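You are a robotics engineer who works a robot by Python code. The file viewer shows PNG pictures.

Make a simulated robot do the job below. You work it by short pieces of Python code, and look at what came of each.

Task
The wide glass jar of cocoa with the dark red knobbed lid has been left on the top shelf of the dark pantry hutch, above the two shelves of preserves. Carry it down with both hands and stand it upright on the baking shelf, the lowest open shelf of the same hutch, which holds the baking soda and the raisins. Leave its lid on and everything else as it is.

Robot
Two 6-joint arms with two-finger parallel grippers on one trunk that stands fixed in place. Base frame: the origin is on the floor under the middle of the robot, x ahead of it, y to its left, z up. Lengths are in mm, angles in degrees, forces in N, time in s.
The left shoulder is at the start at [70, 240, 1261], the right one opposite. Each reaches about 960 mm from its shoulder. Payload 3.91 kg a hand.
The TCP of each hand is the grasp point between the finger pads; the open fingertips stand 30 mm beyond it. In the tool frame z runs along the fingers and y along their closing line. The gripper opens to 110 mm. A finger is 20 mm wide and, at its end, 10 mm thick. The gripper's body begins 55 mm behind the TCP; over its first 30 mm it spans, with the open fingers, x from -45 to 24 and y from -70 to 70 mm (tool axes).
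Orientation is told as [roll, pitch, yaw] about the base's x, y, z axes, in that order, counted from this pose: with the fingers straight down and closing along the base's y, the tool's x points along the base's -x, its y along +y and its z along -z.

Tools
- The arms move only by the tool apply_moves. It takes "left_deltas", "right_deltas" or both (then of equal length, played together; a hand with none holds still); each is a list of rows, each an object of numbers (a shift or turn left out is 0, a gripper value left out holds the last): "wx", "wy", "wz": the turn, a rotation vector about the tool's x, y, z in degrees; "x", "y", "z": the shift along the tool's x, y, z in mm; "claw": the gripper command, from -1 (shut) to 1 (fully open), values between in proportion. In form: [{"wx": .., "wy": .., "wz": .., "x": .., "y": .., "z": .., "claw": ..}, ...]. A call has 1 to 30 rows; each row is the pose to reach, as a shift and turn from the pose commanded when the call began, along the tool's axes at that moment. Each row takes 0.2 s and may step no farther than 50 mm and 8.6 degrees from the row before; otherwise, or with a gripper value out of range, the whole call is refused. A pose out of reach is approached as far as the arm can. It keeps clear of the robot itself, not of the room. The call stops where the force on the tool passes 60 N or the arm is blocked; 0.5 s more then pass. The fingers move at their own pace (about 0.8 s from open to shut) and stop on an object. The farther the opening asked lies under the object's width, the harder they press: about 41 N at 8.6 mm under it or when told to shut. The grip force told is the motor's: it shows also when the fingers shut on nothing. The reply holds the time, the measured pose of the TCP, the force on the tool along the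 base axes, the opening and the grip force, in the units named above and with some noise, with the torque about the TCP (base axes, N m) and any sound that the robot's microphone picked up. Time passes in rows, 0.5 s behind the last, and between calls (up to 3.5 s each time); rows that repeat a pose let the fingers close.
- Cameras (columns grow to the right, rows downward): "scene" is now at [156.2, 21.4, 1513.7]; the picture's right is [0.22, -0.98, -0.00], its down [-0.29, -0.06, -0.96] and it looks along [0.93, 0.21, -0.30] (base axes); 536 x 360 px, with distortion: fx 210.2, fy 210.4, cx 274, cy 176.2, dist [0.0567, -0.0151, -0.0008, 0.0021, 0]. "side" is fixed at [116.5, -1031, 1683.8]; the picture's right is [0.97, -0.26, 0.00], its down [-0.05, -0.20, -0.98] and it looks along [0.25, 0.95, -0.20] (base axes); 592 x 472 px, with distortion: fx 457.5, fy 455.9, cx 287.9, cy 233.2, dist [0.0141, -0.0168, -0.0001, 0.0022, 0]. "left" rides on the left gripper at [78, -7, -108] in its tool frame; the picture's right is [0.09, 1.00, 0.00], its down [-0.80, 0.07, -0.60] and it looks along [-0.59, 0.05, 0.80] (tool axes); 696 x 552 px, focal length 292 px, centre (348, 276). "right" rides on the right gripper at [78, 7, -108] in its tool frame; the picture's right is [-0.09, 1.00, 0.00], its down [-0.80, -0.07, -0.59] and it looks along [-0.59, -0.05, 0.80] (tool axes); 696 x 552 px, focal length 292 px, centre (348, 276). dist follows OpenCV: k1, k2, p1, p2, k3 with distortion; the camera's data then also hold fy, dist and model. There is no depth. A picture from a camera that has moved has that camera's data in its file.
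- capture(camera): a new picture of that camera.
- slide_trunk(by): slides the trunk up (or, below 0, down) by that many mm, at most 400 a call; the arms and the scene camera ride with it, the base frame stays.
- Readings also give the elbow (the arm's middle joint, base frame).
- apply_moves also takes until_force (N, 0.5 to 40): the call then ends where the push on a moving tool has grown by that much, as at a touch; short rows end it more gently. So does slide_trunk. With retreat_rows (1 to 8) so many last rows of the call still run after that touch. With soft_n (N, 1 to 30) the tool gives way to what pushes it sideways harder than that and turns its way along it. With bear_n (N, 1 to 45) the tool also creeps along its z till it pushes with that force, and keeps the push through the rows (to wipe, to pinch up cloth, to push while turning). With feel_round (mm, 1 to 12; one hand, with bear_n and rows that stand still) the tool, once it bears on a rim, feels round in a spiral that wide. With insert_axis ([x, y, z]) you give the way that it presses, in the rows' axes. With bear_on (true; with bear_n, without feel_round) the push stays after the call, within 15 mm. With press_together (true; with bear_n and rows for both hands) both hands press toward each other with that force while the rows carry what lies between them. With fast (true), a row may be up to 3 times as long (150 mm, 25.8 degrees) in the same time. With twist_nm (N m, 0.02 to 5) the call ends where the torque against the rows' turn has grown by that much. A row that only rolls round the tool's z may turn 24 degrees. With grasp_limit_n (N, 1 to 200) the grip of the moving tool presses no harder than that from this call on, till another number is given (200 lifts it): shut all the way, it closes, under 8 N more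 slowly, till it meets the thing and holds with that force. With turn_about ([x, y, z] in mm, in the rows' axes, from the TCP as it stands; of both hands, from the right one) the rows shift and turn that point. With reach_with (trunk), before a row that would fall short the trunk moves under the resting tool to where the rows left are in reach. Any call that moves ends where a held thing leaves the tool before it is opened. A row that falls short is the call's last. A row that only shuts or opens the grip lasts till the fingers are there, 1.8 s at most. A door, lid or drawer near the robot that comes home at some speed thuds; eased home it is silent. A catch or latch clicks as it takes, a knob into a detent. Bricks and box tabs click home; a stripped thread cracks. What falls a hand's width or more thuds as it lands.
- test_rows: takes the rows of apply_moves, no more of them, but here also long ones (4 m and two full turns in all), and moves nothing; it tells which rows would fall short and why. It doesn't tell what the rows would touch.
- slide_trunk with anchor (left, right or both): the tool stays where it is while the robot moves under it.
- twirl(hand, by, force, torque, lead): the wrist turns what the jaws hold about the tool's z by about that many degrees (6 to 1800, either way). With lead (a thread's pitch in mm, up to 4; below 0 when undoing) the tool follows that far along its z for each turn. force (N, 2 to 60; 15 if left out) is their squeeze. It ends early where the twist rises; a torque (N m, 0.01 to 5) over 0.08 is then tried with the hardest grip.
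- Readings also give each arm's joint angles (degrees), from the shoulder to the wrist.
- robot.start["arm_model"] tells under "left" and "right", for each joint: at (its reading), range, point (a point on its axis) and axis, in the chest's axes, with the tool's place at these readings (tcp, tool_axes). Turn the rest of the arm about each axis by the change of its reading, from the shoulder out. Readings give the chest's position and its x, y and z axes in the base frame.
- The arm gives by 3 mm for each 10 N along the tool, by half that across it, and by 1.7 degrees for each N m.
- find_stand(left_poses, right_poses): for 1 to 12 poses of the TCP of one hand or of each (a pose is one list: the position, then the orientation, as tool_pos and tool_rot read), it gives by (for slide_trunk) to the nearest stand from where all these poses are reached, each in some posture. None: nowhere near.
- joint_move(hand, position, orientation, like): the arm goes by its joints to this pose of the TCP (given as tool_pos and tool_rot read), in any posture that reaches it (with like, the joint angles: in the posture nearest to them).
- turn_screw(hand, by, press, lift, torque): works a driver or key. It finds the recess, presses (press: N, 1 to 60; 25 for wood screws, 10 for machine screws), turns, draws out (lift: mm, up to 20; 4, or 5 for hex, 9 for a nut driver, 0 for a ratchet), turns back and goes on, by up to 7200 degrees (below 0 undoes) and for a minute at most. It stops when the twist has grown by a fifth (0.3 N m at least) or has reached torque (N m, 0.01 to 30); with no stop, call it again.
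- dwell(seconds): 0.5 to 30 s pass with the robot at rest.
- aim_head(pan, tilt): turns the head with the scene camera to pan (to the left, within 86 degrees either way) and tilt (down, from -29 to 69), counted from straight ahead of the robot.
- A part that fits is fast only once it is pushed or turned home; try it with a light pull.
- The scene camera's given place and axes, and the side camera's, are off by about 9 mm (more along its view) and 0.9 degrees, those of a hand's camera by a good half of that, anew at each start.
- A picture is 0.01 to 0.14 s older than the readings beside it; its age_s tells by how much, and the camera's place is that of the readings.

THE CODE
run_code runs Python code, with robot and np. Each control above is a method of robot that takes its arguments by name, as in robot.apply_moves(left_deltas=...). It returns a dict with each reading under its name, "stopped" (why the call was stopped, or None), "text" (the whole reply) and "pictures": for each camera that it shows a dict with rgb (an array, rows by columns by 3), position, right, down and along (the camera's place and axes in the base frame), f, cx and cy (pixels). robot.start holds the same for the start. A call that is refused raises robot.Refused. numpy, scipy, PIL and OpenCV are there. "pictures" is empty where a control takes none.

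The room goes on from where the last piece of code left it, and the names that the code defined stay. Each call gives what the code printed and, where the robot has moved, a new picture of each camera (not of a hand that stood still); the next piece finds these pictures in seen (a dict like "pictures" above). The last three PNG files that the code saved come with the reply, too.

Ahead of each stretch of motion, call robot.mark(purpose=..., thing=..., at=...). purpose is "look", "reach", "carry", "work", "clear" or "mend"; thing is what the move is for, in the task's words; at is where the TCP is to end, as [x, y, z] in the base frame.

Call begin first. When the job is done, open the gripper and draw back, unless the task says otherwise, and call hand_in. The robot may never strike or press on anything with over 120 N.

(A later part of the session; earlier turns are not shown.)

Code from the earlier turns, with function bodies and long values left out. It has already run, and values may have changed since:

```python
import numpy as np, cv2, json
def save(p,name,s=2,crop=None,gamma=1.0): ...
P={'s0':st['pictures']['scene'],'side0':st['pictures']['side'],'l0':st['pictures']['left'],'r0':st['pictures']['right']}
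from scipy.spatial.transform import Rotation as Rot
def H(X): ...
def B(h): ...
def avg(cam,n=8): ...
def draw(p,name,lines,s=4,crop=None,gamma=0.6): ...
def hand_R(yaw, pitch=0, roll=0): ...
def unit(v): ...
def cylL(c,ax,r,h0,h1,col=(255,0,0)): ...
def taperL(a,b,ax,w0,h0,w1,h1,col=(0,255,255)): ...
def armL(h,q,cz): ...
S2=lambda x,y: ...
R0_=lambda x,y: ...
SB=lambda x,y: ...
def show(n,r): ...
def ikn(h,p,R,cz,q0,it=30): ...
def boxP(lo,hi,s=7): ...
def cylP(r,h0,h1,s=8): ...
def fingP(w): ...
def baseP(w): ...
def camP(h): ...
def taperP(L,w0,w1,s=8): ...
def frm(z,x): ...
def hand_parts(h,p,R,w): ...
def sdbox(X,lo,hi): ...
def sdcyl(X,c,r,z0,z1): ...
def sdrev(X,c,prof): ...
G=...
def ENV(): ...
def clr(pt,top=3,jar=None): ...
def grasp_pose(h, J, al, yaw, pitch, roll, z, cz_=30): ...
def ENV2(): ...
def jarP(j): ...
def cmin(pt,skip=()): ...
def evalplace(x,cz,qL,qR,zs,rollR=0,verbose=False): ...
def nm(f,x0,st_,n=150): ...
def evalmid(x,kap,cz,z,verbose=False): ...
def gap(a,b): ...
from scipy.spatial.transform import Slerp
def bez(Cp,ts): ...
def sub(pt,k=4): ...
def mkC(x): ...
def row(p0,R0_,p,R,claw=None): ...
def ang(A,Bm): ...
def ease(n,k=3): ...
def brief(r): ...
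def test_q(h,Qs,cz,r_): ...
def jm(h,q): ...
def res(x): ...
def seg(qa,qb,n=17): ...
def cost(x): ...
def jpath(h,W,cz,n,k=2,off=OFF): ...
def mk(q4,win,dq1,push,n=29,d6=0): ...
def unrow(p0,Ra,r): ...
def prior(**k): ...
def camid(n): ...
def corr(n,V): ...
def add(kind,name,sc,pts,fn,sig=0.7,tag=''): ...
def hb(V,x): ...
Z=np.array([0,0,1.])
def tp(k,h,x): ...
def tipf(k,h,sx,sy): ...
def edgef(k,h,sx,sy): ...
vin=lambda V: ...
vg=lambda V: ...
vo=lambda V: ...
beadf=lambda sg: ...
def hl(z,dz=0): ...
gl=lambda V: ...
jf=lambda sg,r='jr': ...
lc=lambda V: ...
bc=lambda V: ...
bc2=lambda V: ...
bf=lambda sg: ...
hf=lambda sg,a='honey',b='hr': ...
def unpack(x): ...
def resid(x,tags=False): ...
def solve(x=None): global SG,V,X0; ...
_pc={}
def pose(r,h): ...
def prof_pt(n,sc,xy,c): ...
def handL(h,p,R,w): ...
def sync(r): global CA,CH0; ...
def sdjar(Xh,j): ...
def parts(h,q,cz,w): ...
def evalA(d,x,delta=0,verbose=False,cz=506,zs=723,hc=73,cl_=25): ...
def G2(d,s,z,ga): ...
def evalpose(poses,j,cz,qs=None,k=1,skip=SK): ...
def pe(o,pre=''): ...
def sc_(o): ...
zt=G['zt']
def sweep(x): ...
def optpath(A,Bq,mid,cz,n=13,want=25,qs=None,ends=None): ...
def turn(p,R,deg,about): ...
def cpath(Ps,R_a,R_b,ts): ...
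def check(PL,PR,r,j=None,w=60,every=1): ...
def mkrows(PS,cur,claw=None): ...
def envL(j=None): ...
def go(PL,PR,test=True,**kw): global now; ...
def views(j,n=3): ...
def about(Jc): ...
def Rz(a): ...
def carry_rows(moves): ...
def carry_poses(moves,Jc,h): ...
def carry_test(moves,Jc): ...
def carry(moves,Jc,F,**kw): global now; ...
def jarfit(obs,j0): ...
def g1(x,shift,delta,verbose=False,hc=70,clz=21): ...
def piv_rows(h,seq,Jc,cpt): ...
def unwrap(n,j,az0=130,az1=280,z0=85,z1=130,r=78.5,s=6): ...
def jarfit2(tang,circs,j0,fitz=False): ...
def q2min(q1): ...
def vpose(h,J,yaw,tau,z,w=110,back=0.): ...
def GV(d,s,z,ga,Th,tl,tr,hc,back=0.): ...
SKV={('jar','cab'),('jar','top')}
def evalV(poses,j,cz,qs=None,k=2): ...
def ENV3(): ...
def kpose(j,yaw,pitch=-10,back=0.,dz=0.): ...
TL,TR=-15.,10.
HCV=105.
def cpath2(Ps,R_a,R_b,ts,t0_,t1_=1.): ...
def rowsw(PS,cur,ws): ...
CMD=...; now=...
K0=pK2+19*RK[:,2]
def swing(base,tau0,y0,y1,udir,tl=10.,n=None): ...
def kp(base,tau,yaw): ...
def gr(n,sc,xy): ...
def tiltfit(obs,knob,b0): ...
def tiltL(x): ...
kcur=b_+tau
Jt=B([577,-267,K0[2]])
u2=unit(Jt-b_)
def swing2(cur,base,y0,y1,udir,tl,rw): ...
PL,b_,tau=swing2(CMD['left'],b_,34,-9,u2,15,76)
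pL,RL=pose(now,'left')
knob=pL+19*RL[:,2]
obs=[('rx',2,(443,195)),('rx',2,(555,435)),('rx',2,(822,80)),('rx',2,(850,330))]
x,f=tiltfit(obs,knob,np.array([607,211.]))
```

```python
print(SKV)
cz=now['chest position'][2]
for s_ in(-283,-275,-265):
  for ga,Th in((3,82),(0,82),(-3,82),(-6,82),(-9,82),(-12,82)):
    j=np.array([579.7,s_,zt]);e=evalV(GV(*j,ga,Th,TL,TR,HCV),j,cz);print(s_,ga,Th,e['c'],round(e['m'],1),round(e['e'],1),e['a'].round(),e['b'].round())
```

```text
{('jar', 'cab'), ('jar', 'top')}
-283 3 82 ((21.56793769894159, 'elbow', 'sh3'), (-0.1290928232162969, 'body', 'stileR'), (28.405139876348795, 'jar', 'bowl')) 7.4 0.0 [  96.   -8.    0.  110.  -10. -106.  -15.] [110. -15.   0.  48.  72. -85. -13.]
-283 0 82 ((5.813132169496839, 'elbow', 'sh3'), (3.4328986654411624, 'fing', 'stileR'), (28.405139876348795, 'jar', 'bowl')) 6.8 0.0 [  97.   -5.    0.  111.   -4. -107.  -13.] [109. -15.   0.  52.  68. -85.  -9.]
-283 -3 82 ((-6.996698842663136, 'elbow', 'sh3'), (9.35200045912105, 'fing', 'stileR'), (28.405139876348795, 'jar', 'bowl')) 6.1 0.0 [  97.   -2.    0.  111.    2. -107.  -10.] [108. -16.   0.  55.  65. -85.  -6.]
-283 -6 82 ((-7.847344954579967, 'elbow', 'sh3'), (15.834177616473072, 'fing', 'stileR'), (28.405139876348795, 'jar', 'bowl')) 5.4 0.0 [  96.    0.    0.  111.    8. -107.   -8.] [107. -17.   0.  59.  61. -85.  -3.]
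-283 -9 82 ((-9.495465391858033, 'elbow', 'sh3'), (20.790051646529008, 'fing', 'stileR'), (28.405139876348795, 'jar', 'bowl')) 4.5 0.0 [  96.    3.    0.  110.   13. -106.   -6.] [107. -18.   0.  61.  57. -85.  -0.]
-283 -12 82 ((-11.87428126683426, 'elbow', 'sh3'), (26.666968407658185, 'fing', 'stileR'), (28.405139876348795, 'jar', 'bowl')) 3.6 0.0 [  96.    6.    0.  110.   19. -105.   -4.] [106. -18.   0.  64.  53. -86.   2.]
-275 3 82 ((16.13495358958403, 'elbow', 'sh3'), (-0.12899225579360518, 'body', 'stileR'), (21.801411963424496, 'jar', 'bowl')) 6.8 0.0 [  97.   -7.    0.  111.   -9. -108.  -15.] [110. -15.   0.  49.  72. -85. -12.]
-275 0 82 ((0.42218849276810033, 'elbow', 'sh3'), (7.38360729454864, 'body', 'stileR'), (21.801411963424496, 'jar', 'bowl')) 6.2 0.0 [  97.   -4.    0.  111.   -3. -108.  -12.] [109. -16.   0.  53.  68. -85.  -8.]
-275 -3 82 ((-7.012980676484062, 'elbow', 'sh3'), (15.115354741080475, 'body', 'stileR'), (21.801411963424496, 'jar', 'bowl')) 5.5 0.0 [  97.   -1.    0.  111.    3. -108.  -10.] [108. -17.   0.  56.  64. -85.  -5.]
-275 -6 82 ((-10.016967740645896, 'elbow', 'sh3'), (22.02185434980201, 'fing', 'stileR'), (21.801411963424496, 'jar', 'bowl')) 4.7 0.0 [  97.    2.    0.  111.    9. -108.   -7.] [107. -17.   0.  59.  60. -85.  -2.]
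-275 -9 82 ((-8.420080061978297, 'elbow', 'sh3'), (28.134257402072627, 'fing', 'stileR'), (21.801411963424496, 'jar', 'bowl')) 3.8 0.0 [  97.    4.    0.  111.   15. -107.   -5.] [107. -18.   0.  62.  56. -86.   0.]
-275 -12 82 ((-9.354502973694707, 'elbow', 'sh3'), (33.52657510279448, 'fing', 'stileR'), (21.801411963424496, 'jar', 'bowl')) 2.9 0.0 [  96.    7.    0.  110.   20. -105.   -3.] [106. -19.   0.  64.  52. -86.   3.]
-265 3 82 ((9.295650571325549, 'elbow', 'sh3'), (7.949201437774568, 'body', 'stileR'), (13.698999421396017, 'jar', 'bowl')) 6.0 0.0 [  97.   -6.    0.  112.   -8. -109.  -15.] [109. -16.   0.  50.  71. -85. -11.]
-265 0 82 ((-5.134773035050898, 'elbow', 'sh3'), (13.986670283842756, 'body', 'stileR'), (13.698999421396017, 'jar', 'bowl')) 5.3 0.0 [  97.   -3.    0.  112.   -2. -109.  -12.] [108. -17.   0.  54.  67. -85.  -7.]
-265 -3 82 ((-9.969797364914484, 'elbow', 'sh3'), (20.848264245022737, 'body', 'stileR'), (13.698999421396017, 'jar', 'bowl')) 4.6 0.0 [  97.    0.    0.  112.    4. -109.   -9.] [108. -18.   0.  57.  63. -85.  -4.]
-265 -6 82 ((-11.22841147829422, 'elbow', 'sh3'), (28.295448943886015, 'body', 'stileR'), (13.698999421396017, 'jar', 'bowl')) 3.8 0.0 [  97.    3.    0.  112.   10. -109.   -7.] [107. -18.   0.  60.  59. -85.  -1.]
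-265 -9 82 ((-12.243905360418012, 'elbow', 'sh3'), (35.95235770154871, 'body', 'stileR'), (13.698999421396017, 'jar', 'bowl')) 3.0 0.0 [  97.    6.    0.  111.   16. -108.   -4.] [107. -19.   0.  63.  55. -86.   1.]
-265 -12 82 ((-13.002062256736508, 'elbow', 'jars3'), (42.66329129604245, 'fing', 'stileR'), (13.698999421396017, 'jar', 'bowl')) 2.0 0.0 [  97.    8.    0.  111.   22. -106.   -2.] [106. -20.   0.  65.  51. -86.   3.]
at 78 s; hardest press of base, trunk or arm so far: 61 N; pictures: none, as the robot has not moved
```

```python
import time;t0=time.time()
for d_,s_,Th in((580,-283,78),(580,-270,82),(576,-268,82),(572,-268,82),(572,-268,88),(572,-283,82)):
    j=np.array([d_,s_,zt])
    def f(x):
        return -sc_(evalV(GV(*j,x[0],Th,np.clip(x[1],-18,18),np.clip(x[2],-15,15),HCV),j,x[3]))
    x=nm(f,[3,TL,TR,cz],[1.5,3,3,15],80);pe(evalV(GV(*j,x[0],Th,np.clip(x[1],-18,18),np.clip(x[2],-15,15),HCV),j,x[3]),f'{d_,s_,Th} {x}')
print(time.time()-t0)
```

```text
(580, -283, 78) [   0.2   -6.1    1.1 1322.4] [  95.8   -6.1    0.   112.    -6.6 -113.5   -7.1] [ 96.9 -18.4   0.   70.2  60.8 -82.2  -9.6] 0.0 [(13, 'elbow', 'sh3'), (13, 'fing', 'stileR'), (28, 'jar', 'bowl')] jm 1.5
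(580, -270, 82) [  -1.6    0.8   -4.5 1145.7] [ 122.9   -1.6    0.    74.7    0.3 -108.     1.5] [131.  -13.9   0.   18.9  78.3 -69.6 -31.2] 0.0 [(34, 'fing', 'bowl'), (15, 'body', 'stileR'), (18, 'jar', 'bowl')] jm 1.9
(576, -268, 82) [   1.3   -8.2   -0.4 1246.1] [ 105.6   -4.6    0.   101.7   -6.  -111.6   -7.7] [109.6 -15.9   0.   52.1  70.9 -78.  -16.3] 0.0 [(15, 'elbow', 'sh3'), (13, 'body', 'stileR'), (18, 'jar', 'bowl')] jm 3.4
(572, -268, 82) [   1.7   -9.6   -0.1 1310.8] [  96.8   -6.6    0.   113.5   -8.6 -113.5  -10.8] [ 98.6 -17.8   0.   66.5  67.5 -81.4 -13.1] 0.0 [(16, 'elbow', 'sh3'), (16, 'body', 'stileR'), (21, 'jar', 'bowl')] jm 1.5
(572, -268, 88) [  -0.9   -7.8   14.3 1269. ] [ 103.    -3.5    0.   105.8   -2.5 -113.5   -6.3] [116.5 -14.6   0.   38.6  75.1 -86.5 -12.5] 0.0 [(6, 'elbow', 'sh3'), (4, 'body', 'stileR'), (21, 'jar', 'bowl')] jm 1.5
(572, -283, 82) [  -1.7   -5.5    8.8 1279.8] [ 102.    -4.8    0.   105.3   -3.2 -113.5   -4.7] [108.3 -15.4   0.   55.2  66.7 -84.5  -7.2] 0.0 [(12, 'elbow', 'sh3'), (12, 'fing', 'stileR'), (33, 'jar', 'bowl')] jm 1.5
5.81348991394043
at 78 s; hardest press of base, trunk or arm so far: 61 N; pictures: none, as the robot has not moved
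```

```python
def hgap(ps):
    return gap(hand_parts('left',*ps[0],110),hand_parts('right',*ps[1],110))
print(hgap(GV(576,-268,zt,3,82,-15,10,105)))
for Th in(70,74,78,82,86,90):
    print(Th,[(tl,tr,hgap(GV(576,-268,zt,3,Th,tl,tr,105))) for tl,tr in((-15,10),(-10,10),(-15,5),(10,-10))])
```

```text
(16.1, 'fing', 'fing')
70 [(-15, 10, (20.4, 'fing', 'fing')), (-10, 10, (12.6, 'fing', 'fing')), (-15, 5, (12.6, 'fing', 'fing')), (10, -10, (12.6, 'fing', 'fing'))]
74 [(-15, 10, (18.9, 'fing', 'fing')), (-10, 10, (11.3, 'fing', 'fing')), (-15, 5, (11.3, 'fing', 'fing')), (10, -10, (11.3, 'fing', 'fing'))]
78 [(-15, 10, (17.4, 'fing', 'fing')), (-10, 10, (10.2, 'fing', 'fing')), (-15, 5, (10.2, 'fing', 'fing')), (10, -10, (10.2, 'fing', 'fing'))]
82 [(-15, 10, (16.1, 'fing', 'fing')), (-10, 10, (9.3, 'fing', 'fing')), (-15, 5, (9.3, 'fing', 'fing')), (10, -10, (9.3, 'fing', 'fing'))]
86 [(-15, 10, (15.9, 'fing', 'fing')), (-10, 10, (8.9, 'fing', 'fing')), (-15, 5, (8.9, 'fing', 'fing')), (10, -10, (8.9, 'fing', 'fing'))]
90 [(-15, 10, (17.4, 'fing', 'fing')), (-10, 10, (9.9, 'fing', 'fing')), (-15, 5, (9.9, 'fing', 'fing')), (10, -10, (9.9, 'fing', 'fing'))]
at 78 s; hardest press of base, trunk or arm so far: 61 N; pictures: none, as the robot has not moved
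```

```python
t0=time.time()
for d_,s_,Th in((580,-283,74),(580,-283,78),(580,-270,78),(576,-268,78),(576,-268,82),(572,-268,82),(572,-283,82)):
  for tot in(23,-23):
    j=np.array([d_,s_,zt])
    g=lambda x:evalV(GV(*j,x[0],Th,x[1],x[1]+tot,HCV),j,np.clip(x[2],1180,1350))
    x=nm(lambda x:-sc_(g(x)),[3,-tot*0.6,cz],[1.5,3,15],70);pe(g(x),f'{d_,s_,Th,tot} {x}')
print(time.time()-t0)
```

```text
(580, -283, 74, 23) [   1.3   -9.1 1290.8] [  98.6   -6.5    0.   108.4   -8.  -110.6   -9.5] [108.8 -16.7   0.   56.5  60.4 -86.9  -0.5] 0.0 [(18, 'elbow', 'sh3'), (16, 'fing', 'stileR'), (28, 'jar', 'bowl')] jm 4.4
(580, -283, 74, -23) [  -6.2    7.5 1122.9] [ 120.6   -0.     0.    76.5    6.9 -111.9    7.5] [110.3 -18.2   0.   59.2  53.9 -67.7 -17.2] 0.0 [(31, 'body', 'bowl'), (29, 'fing', 'stileR'), (28, 'jar', 'bowl')] jm 3.1
(580, -283, 78, 23) [   0.1  -10.4 1297.1] [  97.2   -5.5    0.   110.1   -5.5 -110.2   -9.6] [107.5 -16.4   0.   56.4  63.3 -86.4  -3.4] 0.0 [(11, 'elbow', 'sh3'), (11, 'fing', 'stileR'), (28, 'jar', 'bowl')] jm 4.8
(580, -283, 78, -23) [  -1.7   -3.7 1267.8] [ 104.    -3.6    0.   101.8   -1.9 -113.2   -2.8] [ 92.3 -20.4   0.   73.2  64.2 -64.6 -33.9] 0.0 [(10, 'elbow', 'sh3'), (10, 'fing', 'stileR'), (28, 'jar', 'bowl')] jm 1.8
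(580, -270, 78, 23) [   2.5  -15.2 1195.6] [ 108.8   -4.3    0.    95.9   -5.8 -104.4  -12.6] [127.3 -14.2   0.   25.4  73.  -77.9 -18.2] 0.0 [(17, 'elbow', 'sh3'), (14, 'body', 'stileR'), (18, 'jar', 'bowl')] jm 4.4
(580, -270, 78, -23) [  -2.3    3.3 1068.9] [ 119.1   -1.3    0.    80.8    1.4 -112.1    3.4] [109.4 -17.7   0.   55.6  65.6 -64.5 -27.1] 0.0 [(30, 'elbow', 'sh3'), (22, 'body', 'stileR'), (18, 'jar', 'bowl')] jm 2.9
(576, -268, 78, 23) [   3.   -13.8 1307. ] [  95.2   -7.     0.   114.5   -9.6 -110.   -14.6] [104.  -17.5   0.   61.1  64.8 -85.6  -5.5] 0.0 [(17, 'elbow', 'sh3'), (17, 'body', 'stileR'), (18, 'jar', 'bowl')] jm 4.7
(576, -268, 78, -23) [  -0.9    3.7 1185.6] [ 118.7   -2.3    0.    82.1   -1.  -113.3    3.4] [108.6 -17.5   0.   56.5  66.9 -65.3 -27. ] 0.0 [(35, 'elbow', 'sh3'), (23, 'body', 'stileR'), (18, 'jar', 'bowl')] jm 1.7
(576, -268, 82, 23) [   1.    -7.9 1283.1] [ 101.    -4.8    0.   107.9   -6.  -113.4   -7.9] [112.6 -15.7   0.   47.1  69.4 -86.9  -6.4] 0.0 [(10, 'elbow', 'sh3'), (10, 'body', 'stileR'), (18, 'jar', 'bowl')] jm 1.6
(576, -268, 82, -23) [   4.3   -7.7 1295.7] [  99.3   -8.1    0.   109.6  -13.2 -113.2  -10.8] [ 88.5 -20.6   0.   70.5  78.5 -64.6 -45.8] 0.0 [(27, 'elbow', 'sh3'), (-2, 'body', 'stileR'), (18, 'jar', 'bowl')] jm 1.6
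(572, -268, 82, 23) [   1.8  -14.7 1308.2] [  94.8   -6.4    0.   115.4   -7.7 -110.1  -14.5] [103.7 -16.8   0.   59.9  68.2 -85.4  -8.1] 0.0 [(13, 'elbow', 'sh3'), (13, 'body', 'stileR'), (21, 'jar', 'bowl')] jm 4.9
(572, -268, 82, -23) [   4.3   -8.  1298.9] [  98.9   -8.8    0.   110.5  -13.9 -113.4  -11.6] [ 87.7 -20.6   0.   71.7  78.4 -64.8 -45.6] 0.0 [(31, 'elbow', 'sh3'), (2, 'body', 'stileR'), (21, 'jar', 'bowl')] jm 1.6
(572, -283, 82, 23) [  -0.9  -12.5 1307.2] [  95.3   -5.9    0.   113.2   -4.6 -110.   -11.1] [104.8 -15.9   0.   59.2  66.4 -86.6  -5.8] 0.0 [(11, 'elbow', 'sh3'), (11, 'fing', 'stileR'), (33, 'jar', 'bowl')] jm 5.0
(572, -283, 82, -23) [   9.4   -8.9 1312.1] [  95.6  -15.6    0.   110.8  -26.1 -108.3  -16.6] [ 87.7 -18.6   0.   66.4  88.  -66.5 -52.6] 0.0 [(62, 'fing', 'bowl'), (-9, 'body', 'stileR'), (33, 'jar', 'bowl')] jm 3.7
12.389901638031006
at 78 s; hardest press of base, trunk or arm so far: 61 N; pictures: none, as the robot has not moved
```

```python
print(H(np.array(now['left_elbow'])))
t0=time.time()
QB=(np.array([60,-5,0,115,-10,-100,0.]),np.array([65,-15,0,85,60,-80,-30.]))
for Th in(78,84):
  for tl,tr in((-15,10),(-8,15),(0,-23),(7,-16),(15,-8),(-23,0)):
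    def g(x):
        j=np.array([570,x[1],G['zb']]);return evalV(GV(*j,x[0],Th,tl,tr,HCV),j,506,QB)
    x=nm(lambda x:-sc_(g(x)),[5,-252],[2,8],60);pe(g(x),f'{Th,tl,tr} {x}')
print(time.time()-t0)
```

```text
[ 475.5 -109.5 1510.3]
(78, -15, 10) [   8.  -257.6] [  80.6  -16.1    0.   129.9  -23.1 -107.4  -25.6] [ 89.  -20.5   0.   75.7  65.  -90.6  -6.6] 0.0 [(48, 'elbow', 'cab'), (17, 'body', 'stileR'), (25, 'jar', 'honey')] jm 1.5
(78, -8, 15) [   8.5 -251.1] [  84.5  -15.6    0.   127.7  -25.7 -113.5  -20.9] [ 91.6 -20.5   0.   72.7  65.4 -93.   -3.2] 0.0 [(44, 'elbow', 'cab'), (19, 'body', 'stileR'), (30, 'jar', 'honey')] jm 1.5
(78, 0, -23) [   7.5 -291.8] [  85.9  -19.3    0.   120.4  -29.2 -112.8  -13.9] [ 75.1 -20.5   0.   83.4  73.3 -72.6 -39.5] 0.0 [(68, 'elbow', 'cab'), (-2, 'fing', 'stileR'), (-2, 'jar', 'honey')] jm 1.5
(78, 7, -16) [  12.5 -286.4] [  88.8  -21.9    0.   116.4  -38.2 -114.8  -10.6] [ 79.  -19.    0.   78.2  77.1 -76.8 -34.9] 0.0 [(87, 'elbow', 'cab'), (-6, 'fing', 'stileR'), (2, 'jar', 'honey')] jm 0.2
(78, 15, -8) [  15.8 -302.6] [  91.3  -23.5    0.   109.7  -42.8 -116.2   -2.7] [ 84.1 -15.8   0.   70.7  81.  -81.6 -31.1] 0.0 [(90, '', ''), (-10, 'body', 'stileR'), (-10, 'jar', 'honey')] jm -1.2
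(78, -23, 0) [   6.8 -271.6] [ 75.7 -15.9   0.  131.4 -18.3 -99.7 -30.1] [ 84.1 -20.4   0.   80.6  64.8 -85.3 -14.4] 0.0 [(50, 'elbow', 'cab'), (13, 'body', 'stileR'), (13, 'jar', 'honey')] jm 1.5
(84, -15, 10) [   9.4 -239.4] [  81.7  -14.8    0.   131.4  -23.8 -109.8  -26.3] [ 90.5 -20.6   0.   69.8  72.1 -90.5 -11.4] 0.0 [(39, 'elbow', 'cab'), (21, 'body', 'stileR'), (40, 'jar', 'honey')] jm 1.5
(84, -8, 15) [  10.6 -240.2] [  84.9  -16.6    0.   128.2  -29.2 -113.5  -23. ] [ 93.7 -19.8   0.   64.9  73.7 -93.   -9.5] 0.0 [(50, 'elbow', 'cab'), (16, 'body', 'stileR'), (39, 'jar', 'honey')] jm 1.5
(84, 0, -23) [   9.8 -277.1] [  86.4  -19.9    0.   121.3  -32.6 -113.3  -15.8] [ 77.2 -20.1   0.   76.3  82.9 -74.3 -44.5] 0.0 [(72, 'elbow', 'cab'), (-9, 'body', 'stileR'), (9, 'jar', 'honey')] jm 1.7
(84, 7, -16) [   6.9 -323.3] [  87.7  -20.6    0.   114.   -30.  -113.5   -6.4] [ 80.6 -15.    0.   73.4  82.2 -76.9 -38.3] 0.0 [(77, 'elbow', 'cab'), (-10, 'fing', 'stileR'), (-24, 'jar', 'honey')] jm 1.5
(84, 15, -8) [  15.8 -302.9] [  91.3  -23.6    0.   109.7  -42.8 -116.1   -2.7] [ 86.6 -15.    0.   63.   88.1 -83.6 -36.5] 0.0 [(90, '', ''), (-10, 'body', 'stileR'), (-10, 'jar', 'honey')] jm -1.1
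(84, -23, 0) [   4.9 -260.8] [  76.7  -10.9    0.   132.7  -12.3 -103.2  -26.4] [ 84.8 -20.5   0.   77.7  68.9 -85.3 -16.7] 0.0 [(18, 'elbow', 'cab'), (11, 'body', 'stileR'), (22, 'jar', 'honey')] jm 1.5
8.568066358566284
at 78 s; hardest press of base, trunk or arm so far: 61 N; pictures: none, as the robot has not moved
```

```python
flex=pose(now,'right')[0]-CMD['right'][0];print('flex',flex,ang(pose(now,'right')[1],CMD['right'][1]))
YR=81
pc,Rc_=vpose('right',B([580,-277,zt]),YR,TR,zt+112)
p0,R0=pose(now,'right');print(H(p0),H(pc))
ts=ease(7,2) if True else None
print(ts)
PRa=cpath([p0,pc-45*Rc_[:,2],pc],R0,Rc_,ts)
check([pose(now,'left')]*len(PRa),PRa,now,np.array([581.2,-273.5,zt]),110)
```

```text
flex [ 0.5 -6.3 -0.3] 0.271669029898907
[ 420.5 -398.2 1738.4] [ 507.4 -330.2 1747.8]
[0.1 0.2 0.4 0.6 0.8 0.9 1. ]
0 L [(8.2, 'fing', 'JAR'), (14.0, 'body', 'JAR')] R [(35.7, 'fing', 'stileR'), (68.9, 'fing', 'wallR')] (132.4, 'body', 'fing') jm 10.0 15.9 q4 60 0.0
1 L [(8.2, 'fing', 'JAR'), (14.0, 'body', 'JAR')] R [(23.0, 'fing', 'stileR'), (65.9, 'fing', 'wallR')] (117.2, 'body', 'fing') jm 10.0 14.4 q4 59 0.0
2 L [(8.2, 'fing', 'JAR'), (14.0, 'body', 'JAR')] R [(13.6, 'fing', 'stileR'), (52.8, 'fing', 'JAR')] (98.0, 'body', 'fing') jm 10.0 12.3 q4 57 0.0
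3 L [(8.2, 'fing', 'JAR'), (14.0, 'body', 'JAR')] R [(10.3, 'fing', 'stileR'), (32.0, 'fing', 'JAR')] (84.3, 'body', 'fing') jm 10.0 10.4 q4 55 0.0
4 L [(8.2, 'fing', 'JAR'), (14.0, 'body', 'JAR')] R [(9.8, 'fing', 'stileR'), (13.4, 'fing', 'JAR')] (77.3, 'body', 'fing') jm 10.0 8.6 q4 54 0.0
5 L [(8.2, 'fing', 'JAR'), (14.0, 'body', 'JAR')] R [(2.7, 'fing', 'JAR'), (9.8, 'fing', 'stileR')] (74.1, 'body', 'fing') jm 10.0 7.6 q4 53 0.0
6 L [(8.2, 'fing', 'JAR'), (14.0, 'body', 'JAR')] R [(-2.1, 'fing', 'JAR'), (9.2, 'body', 'stileR')] (73.2, 'body', 'fing') jm 10.0 7.1 q4 52 0.0
at 78 s; hardest press of base, trunk or arm so far: 61 N; pictures: none, as the robot has not moved
```

```python
from scipy.optimize import brentq
WO=109.
def vp(h,J,yaw,tau,z,al,back=0.):
    r=G['jr'];sg=1 if h=='left' else -1;R=hand_R(yaw,0,-90);a=R[:,2];l=np.cross(Z,a)
    c0=np.array([J[0],J[1],z]);n=-np.cos(al)*a+sg*np.sin(al)*l;c=c0+r*n;p=c-30*a-sg*WO/2*l
    Q=Rot.from_rotvec(n*np.radians(tau)*sg).as_matrix()
    return c+Q@(p-c)+back*n,Q@R
def tips(h,p,R):
    # outer and inner pad tip edge middles
    l=np.cross(Z,R[:,2]);sg=(1 if h=='left' else -1)*np.sign(l@R[:,1]);return p+30*R[:,2]+sg*WO/2*R[:,1],p+30*R[:,2]-sg*WO/2*R[:,1]
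_al={}
def vpose(h,J,yaw,tau,z,w=110,back=0.,gi=2.):
    k=(h,round(float(tau),2),gi)
    if k not in _al:
        def f(al):
            p,R=vp(h,np.zeros(3),0,tau,0,al);t=tips(h,p,R)[1];return min(np.hypot(*(t+s*10*R[:,0])[:2]) for s in(-1,1))-G['jr']-gi
        _al[k]=brentq(f,0.3,0.8)
    return vp(h,J,yaw,tau,z,_al[k],back)
for h,t in(('left',-15),('left',-13),('right',10)): vpose(h,np.zeros(3),0,t,0);print(h,t,np.degrees(_al[(h,t,2.)]))
YR=82
pc,Rc_=vpose('right',B([580,-277,zt]),YR,TR,zt+112)
PRa=cpath([p0,pc-45*Rc_[:,2]+6*np.cross(Z,Rc_[:,2]),pc],R0,Rc_,ts)
check([pose(now,'left')]*len(PRa),PRa,now,np.array([581.2,-273.5,zt]),110)
print([H(t) for t in tips('right',pc,Rc_)])
for d_,s_,Th in((580,-283,80),(576,-268,80),(576,-268,84),(576,-268,87)):
    tot=23;j=np.array([d_,s_,zt])
    g=lambda x:evalV(GV(*j,x[0],Th,x[1],x[1]+tot,HCV),j,np.clip(x[2],1180,1350))
    x=nm(lambda x:-sc_(g(x)),[3,-tot*0.6,cz],[1.5,3,15],70);pe(g(x),f'{d_,s_,Th,tot} {x}')
```

```text
left -15 36.45859701920656
left -13 37.22007932989205
right 10 38.2173077662093
0 L [(8.2, 'fing', 'JAR'), (14.0, 'body', 'JAR')] R [(36.6, 'fing', 'stileR'), (70.0, 'fing', 'wallR')] (132.8, 'body', 'fing') jm 10.0 15.9 q4 60 0.0
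1 L [(8.2, 'fing', 'JAR'), (14.0, 'body', 'JAR')] R [(25.5, 'fing', 'stileR'), (68.6, 'fing', 'wallR')] (118.2, 'body', 'fing') jm 10.0 14.5 q4 60 0.0
2 L [(8.2, 'fing', 'JAR'), (14.0, 'body', 'JAR')] R [(18.0, 'fing', 'stileR'), (53.2, 'fing', 'JAR')] (99.5, 'body', 'fing') jm 10.0 12.4 q4 58 0.0
3 L [(8.2, 'fing', 'JAR'), (14.0, 'body', 'JAR')] R [(15.3, 'fing', 'stileR'), (34.3, 'fing', 'JAR')] (85.5, 'body', 'fing') jm 10.0 10.5 q4 56 0.0
4 L [(8.2, 'fing', 'JAR'), (14.0, 'body', 'JAR')] R [(13.1, 'fing', 'stileR'), (17.9, 'fing', 'JAR')] (77.4, 'body', 'fing') jm 10.0 8.8 q4 55 0.0
5 L [(8.2, 'fing', 'JAR'), (14.0, 'body', 'JAR')] R [(8.4, 'fing', 'JAR'), (12.2, 'fing', 'stileR')] (73.8, 'body', 'fing') jm 10.0 7.8 q4 53 0.0
6 L [(8.2, 'fing', 'JAR'), (14.0, 'body', 'JAR')] R [(3.3, 'fing', 'JAR'), (11.5, 'fing', 'stileR')] (72.7, 'body', 'fing') jm 10.0 7.4 q4 53 0.0
[array([ 558.8, -356.1, 1737.2]), array([ 494.8, -269.1, 1752.1])]
(580, -283, 80, 23) [  -2.    -0.3 1218.1] [ 112.1   -3.1    0.    90.6   -1.  -112.4    0.5] [132.1 -13.1   0.   17.5  71.4 -83.3  -7.2] 0.0 [(21, 'elbow', 'sh3'), (18, 'fing', 'stileR'), (28, 'jar', 'bowl')] jm 2.0
(576, -268, 80, 23) [   2.1  -15.5 1298.3] [  96.4   -7.1    0.   113.9   -8.8 -110.9  -16.4] [104.3 -17.    0.   60.6  66.5 -84.5  -6.9] 0.0 [(19, 'elbow', 'sh3'), (18, 'body', 'stileR'), (18, 'jar', 'bowl')] jm 4.1
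(576, -268, 84, 23) [   0.8  -10.8 1303.7] [  97.5   -5.8    0.   112.8   -6.7 -113.5  -11.3] [106.5 -16.2   0.   55.6  70.1 -86.7  -6.2] 0.0 [(12, 'elbow', 'sh3'), (12, 'body', 'stileR'), (18, 'jar', 'bowl')] jm 1.5
(576, -268, 87, 23) [  -0.1  -11.4 1309.6] [  96.6   -5.     0.   114.    -4.8 -113.5  -11. ] [105.8 -16.    0.   54.9  72.3 -86.7  -8.5] 0.0 [(7, 'elbow', 'sh3'), (7, 'body', 'stileR'), (18, 'jar', 'bowl')] jm 1.5
at 78 s; hardest press of base, trunk or arm so far: 61 N; pictures: none, as the robot has not moved
```

```python
robot.mark(purpose='reach',thing='jar of cocoa',at=[float(v) for v in pc])
PRc=[(p-flex,R) for p,R in PRa]
ok=go(None,PRc)
if ok is not False:
    for k,c in(('rx','right'),('sx','scene')): P[k]=avg(c,3)
    XT=x=tiltfit(obs,knob,np.array([607,211.]))[0] if False else np.array([608.8,212.4,597.1,228.3])
    draw(corr('rx',V),'b.png',tiltL(XT)+envL(),2,(0,0,696,380),0.6)
    draw(corr('sx',V),'c.png',[],6,(150,110,350,270),0.6)
```

```text
stopped: None t 80.5 chest [6.6, -2.8, 1286.9]
left [578.5, 231.7, 1843.3] [-24.8, -81.5, 15.5] F [7.5, -6.8, 12.8] M [-0.64, -0.16, 0.11] w 34.9 q [120.3, 2.9, 0.0, 67.7, 12.2, -105.4, 4.0]
right [588.5, 130.0, 1749.2] [52.6, -80.0, 29.4] F [-0.3, -2.1, 0.0] M [-0.02, 0.0, -0.11] w 108.6 q [110.1, -16.8, 0.0, 51.5, 67.7, -83.5, -7.8]
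right joints allow a turn about the tool's z of : [180.0, -160.0]
hardest press of base, trunk or arm so far : 61 N
stops so far : 1
left measured - planned [ 2.9 -8.1  3.3] 109.9
right measured - planned [-0.  -0.4  1. ] 109.2
at 80 s; hardest press of base, trunk or arm so far: 61 N; pictures: scene, right, side, b.png, c.png
```

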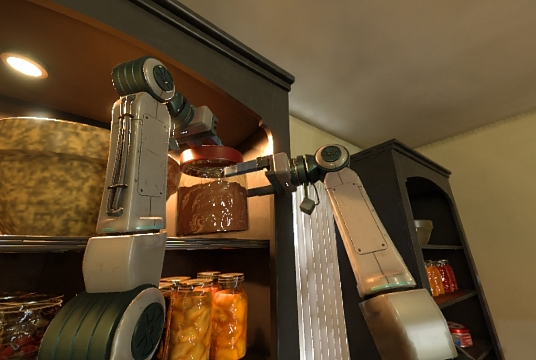

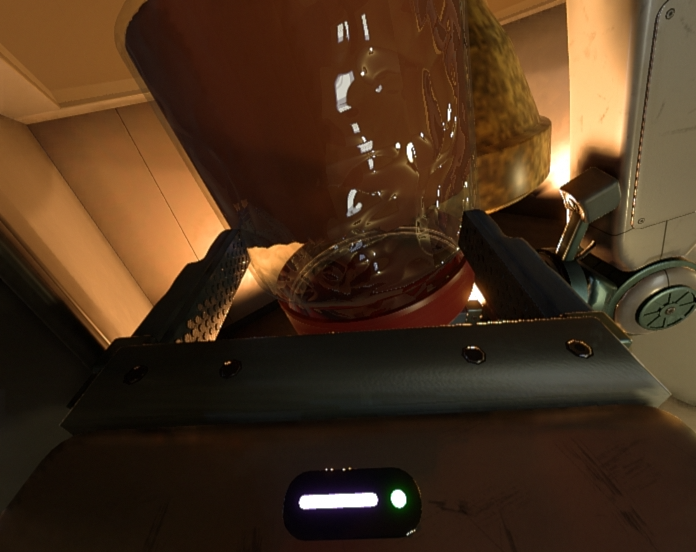

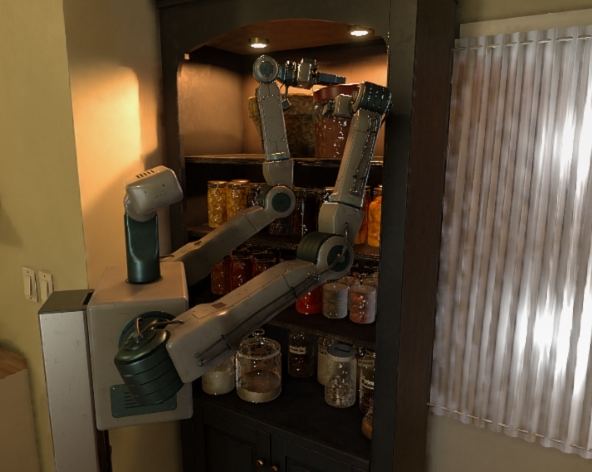

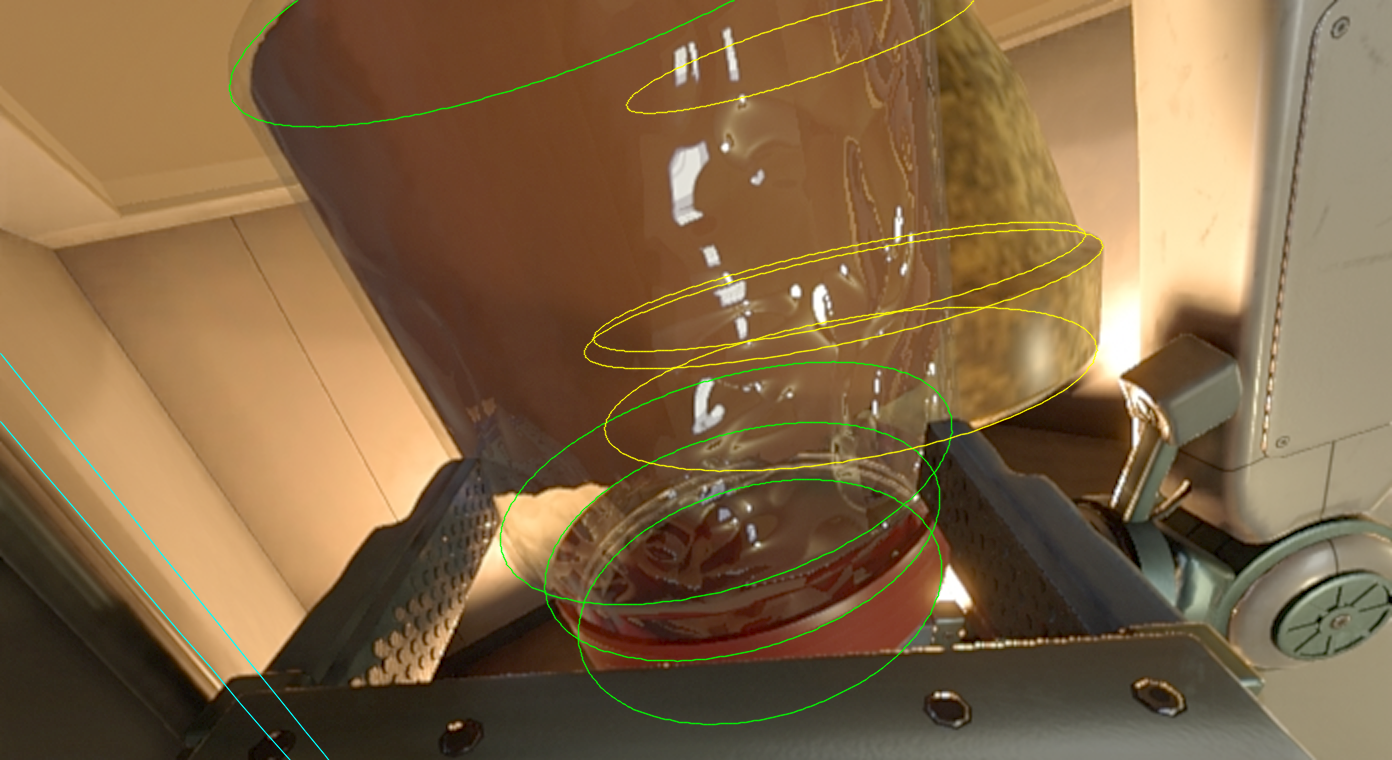

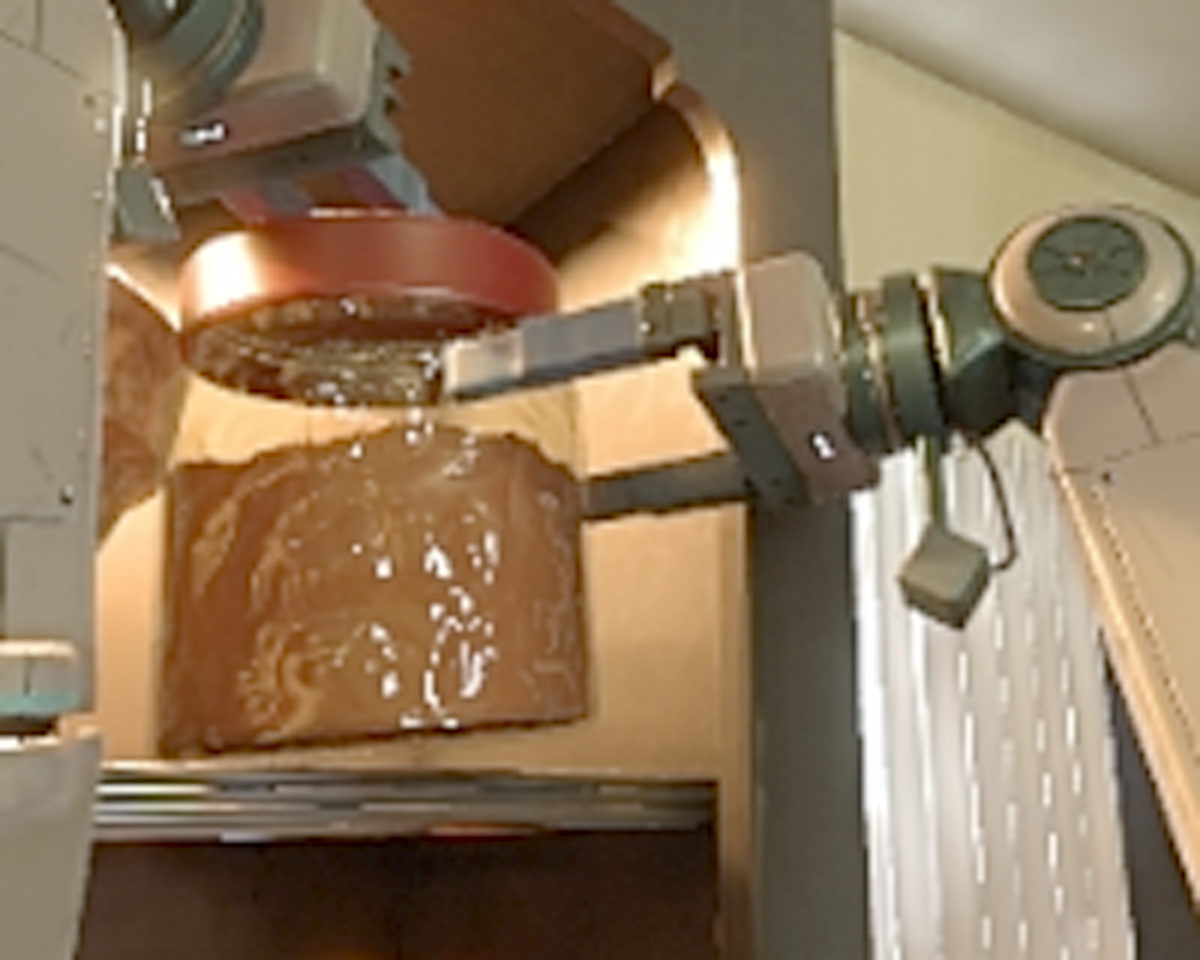

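```python
R0=np.diag([-1.,1,-1]);_pc.clear()
for h in CMD: print(h,pose(now,h)[0]-CMD[h][0],ang(pose(now,h)[1],CMD[h][1]))
import types
deps=set()
def names(c):
    s=set(c.co_names)
    for k in c.co_consts:
        if isinstance(k,types.CodeType): s|=names(k)
    return s
for n,fn in list(globals().items()):
    if isinstance(fn,types.FunctionType) and fn.__globals__ is globals(): deps|={m for m in names(fn.__code__) if m in globals() and not callable(globals()[m])}
print(sorted(deps))
print(now['text'])
```

```text
left [ 2.9 -8.1  3.3] 1.0059025264397825
right [-0.  -0.4  1. ] 0.14246493212570713
['AM', 'BODY', 'CA', 'CC', 'CH0', 'CLZ', 'CMD', 'CZ1', 'E', 'ELB', 'FA', 'FB', 'G', 'HC', 'HCV', 'IDX', 'Image', 'Jb', 'KAP', 'MOTOR', 'OBS', 'OFF', 'P', 'PRI', 'R0', 'RW', 'Ra', 'SG', 'SK', 'SKV', 'ST', 'TH', 'Th', 'UA', 'V', 'WO', 'WR', 'X0', 'Z', '_al', '_fc', '_pc', '_rc', 'cv2', 'cz0', 'itertools', 'j', 'jr', 'now', 'np', 'p0', 'qL0', 'qLA', 'qLs', 'qR0', 'qRi', 'qa', 're', 'robot', 'st', 'tot', 'ts', 'types', 'x', 'zt']
clock: 80.5
left_tool_pos: [578.5, 231.7, 1843.3]
left_tool_rot: [-24.8, -81.5, 15.5]
left_force: [7.5, -6.8, 12.8]
left_moment: [-0.64, -0.16, 0.11]
left_grip_width: 34.9
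left_finger_force: 26.5
left_joint angles: [120.3, 2.9, 0.0, 67.7, 12.2, -105.4, 4.0]
left_elbow: [412.7, 260.3, 1510.3]
right_tool_pos: [588.5, 130.0, 1749.2]
right_tool_rot: [52.6, -80.0, 29.4]
right_force: [-0.3, -2.1, 0.0]
right_moment: [-0.02, 0.0, -0.11]
right_grip_width: 108.6
right_finger_force: 0.5
right_joint angles: [110.1, -16.8, 0.0, 51.5, 67.7, -83.5, -7.8]
right_elbow: [434.4, -120.5, 1440.8]
right joints allow a turn about the tool's z of: [180.0, -160.0]
trunk travel left (down, up): [-783.0, 157.0]
chest position: [6.6, -2.8, 1286.9]
chest axes: [[1.0, -0.0001, -0.0049], [0.0001, 1.0, 0.003], [0.0049, -0.003, 1.0]]
head pan, tilt: [7.9, -19.9]
hardest press of base, trunk or arm so far: 61 N
stops so far: 1
at 80 s; hardest press of base, trunk or arm so far: 61 N; pictures: none, as the robot has not moved
```

```python
def hv(v): return B(np.array(v,float))-B(np.zeros(3))
def lerp(a,b,ts):
    sl=Slerp([0,1],Rot.from_matrix([a[1],b[1]]));return [(a[0]+(b[0]-a[0])*t,sl(min(1,t)).as_matrix()) for t in ts]
Lend=kp(B([581,-264,1835]),np.zeros(3),-9)
Rend=(CMD['right'][0]+hv([-3.5,12.5,-8]),CMD['right'][1])
to=tips('right',*Rend)[0];Q=Rz(2.5);Rend=(to+Q@(Rend[0]-to),Q@Rend[1])
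tt=ease(7,2)
robot.mark(purpose='work',thing='jar of cocoa',at=[float(v) for v in Rend[0]])
go(lerp(CMD['left'],Lend,tt),lerp(CMD['right'],Rend,tt))
def cw(h,J):
    p,R=pose(now,h);F=np.array(now[h+'_force']);M=np.array(now[h+'_moment'])*1000;o,i=tips(h,p,R);n=unit(np.r_[(o-J)[:2],0]);t=np.cross(Z,n)
    print(h,'outer',H(o),'r',np.hypot(*(o-J)[:2]).round(1),'inner r',np.hypot(*(i-J)[:2]).round(1),'N,T,V',np.array([F@n,F@t,F[2]]),'M about outer tip (n,t,z)',np.array([n,t,Z])@(M-np.cross(o-p,F)))
pL,RL=pose(now,'left');knob=pL+19*RL[:,2];print('knob',H(knob));cw('right',knob)
for k,c in(('rx','right'),('sx','scene')): P[k]=avg(c,3)
draw(corr('rx',V),'b.png',envL(np.r_[H(knob)[:2],zt]),2,(0,0,696,380),0.6)
draw(corr('sx',V),'c.png',envL(np.r_[H(knob)[:2],zt]),6,(150,110,350,270),0.6)
```

```text
stopped: None t 82.2 chest [7.6, 0.6, 1287.0]
left [578.9, 232.5, 1838.5] [-0.6, -80.1, -8.1] F [-1.6, 5.5, -0.8] M [0.09, -0.01, 0.1] w 34.9 q [120.8, 2.0, 0.0, 66.8, 10.5, -107.3, 0.4]
right [580.3, 137.7, 1740.9] [52.3, -79.7, 31.0] F [5.3, -6.4, 1.9] M [0.03, -0.05, -0.55] w 109.5 q [108.4, -17.3, 0.0, 54.5, 68.1, -84.4, -6.6]
left joints allow a turn about the tool's z of : [170.0, -170.0]
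right joints allow a turn about the tool's z of : [180.0, -160.0]
hardest press of base, trunk or arm so far : 61 N
stops so far : 1
left measured - planned [0.7 3.2 0.2] 0.3
right measured - planned [2.1 3.4 0.7] 1.2
knob [ 583.9 -262.2 1835.2]
right outer [ 562.8 -339.  1729.9] r 79.6 inner r 87.4 N,T,V [8.2 1.4 1.9] M about outer tip (n,t,z) [-72.4 107.1 -65.1]
at 82 s; hardest press of base, trunk or arm so far: 61 N; pictures: scene, right, left, side, b.png, c.png
```

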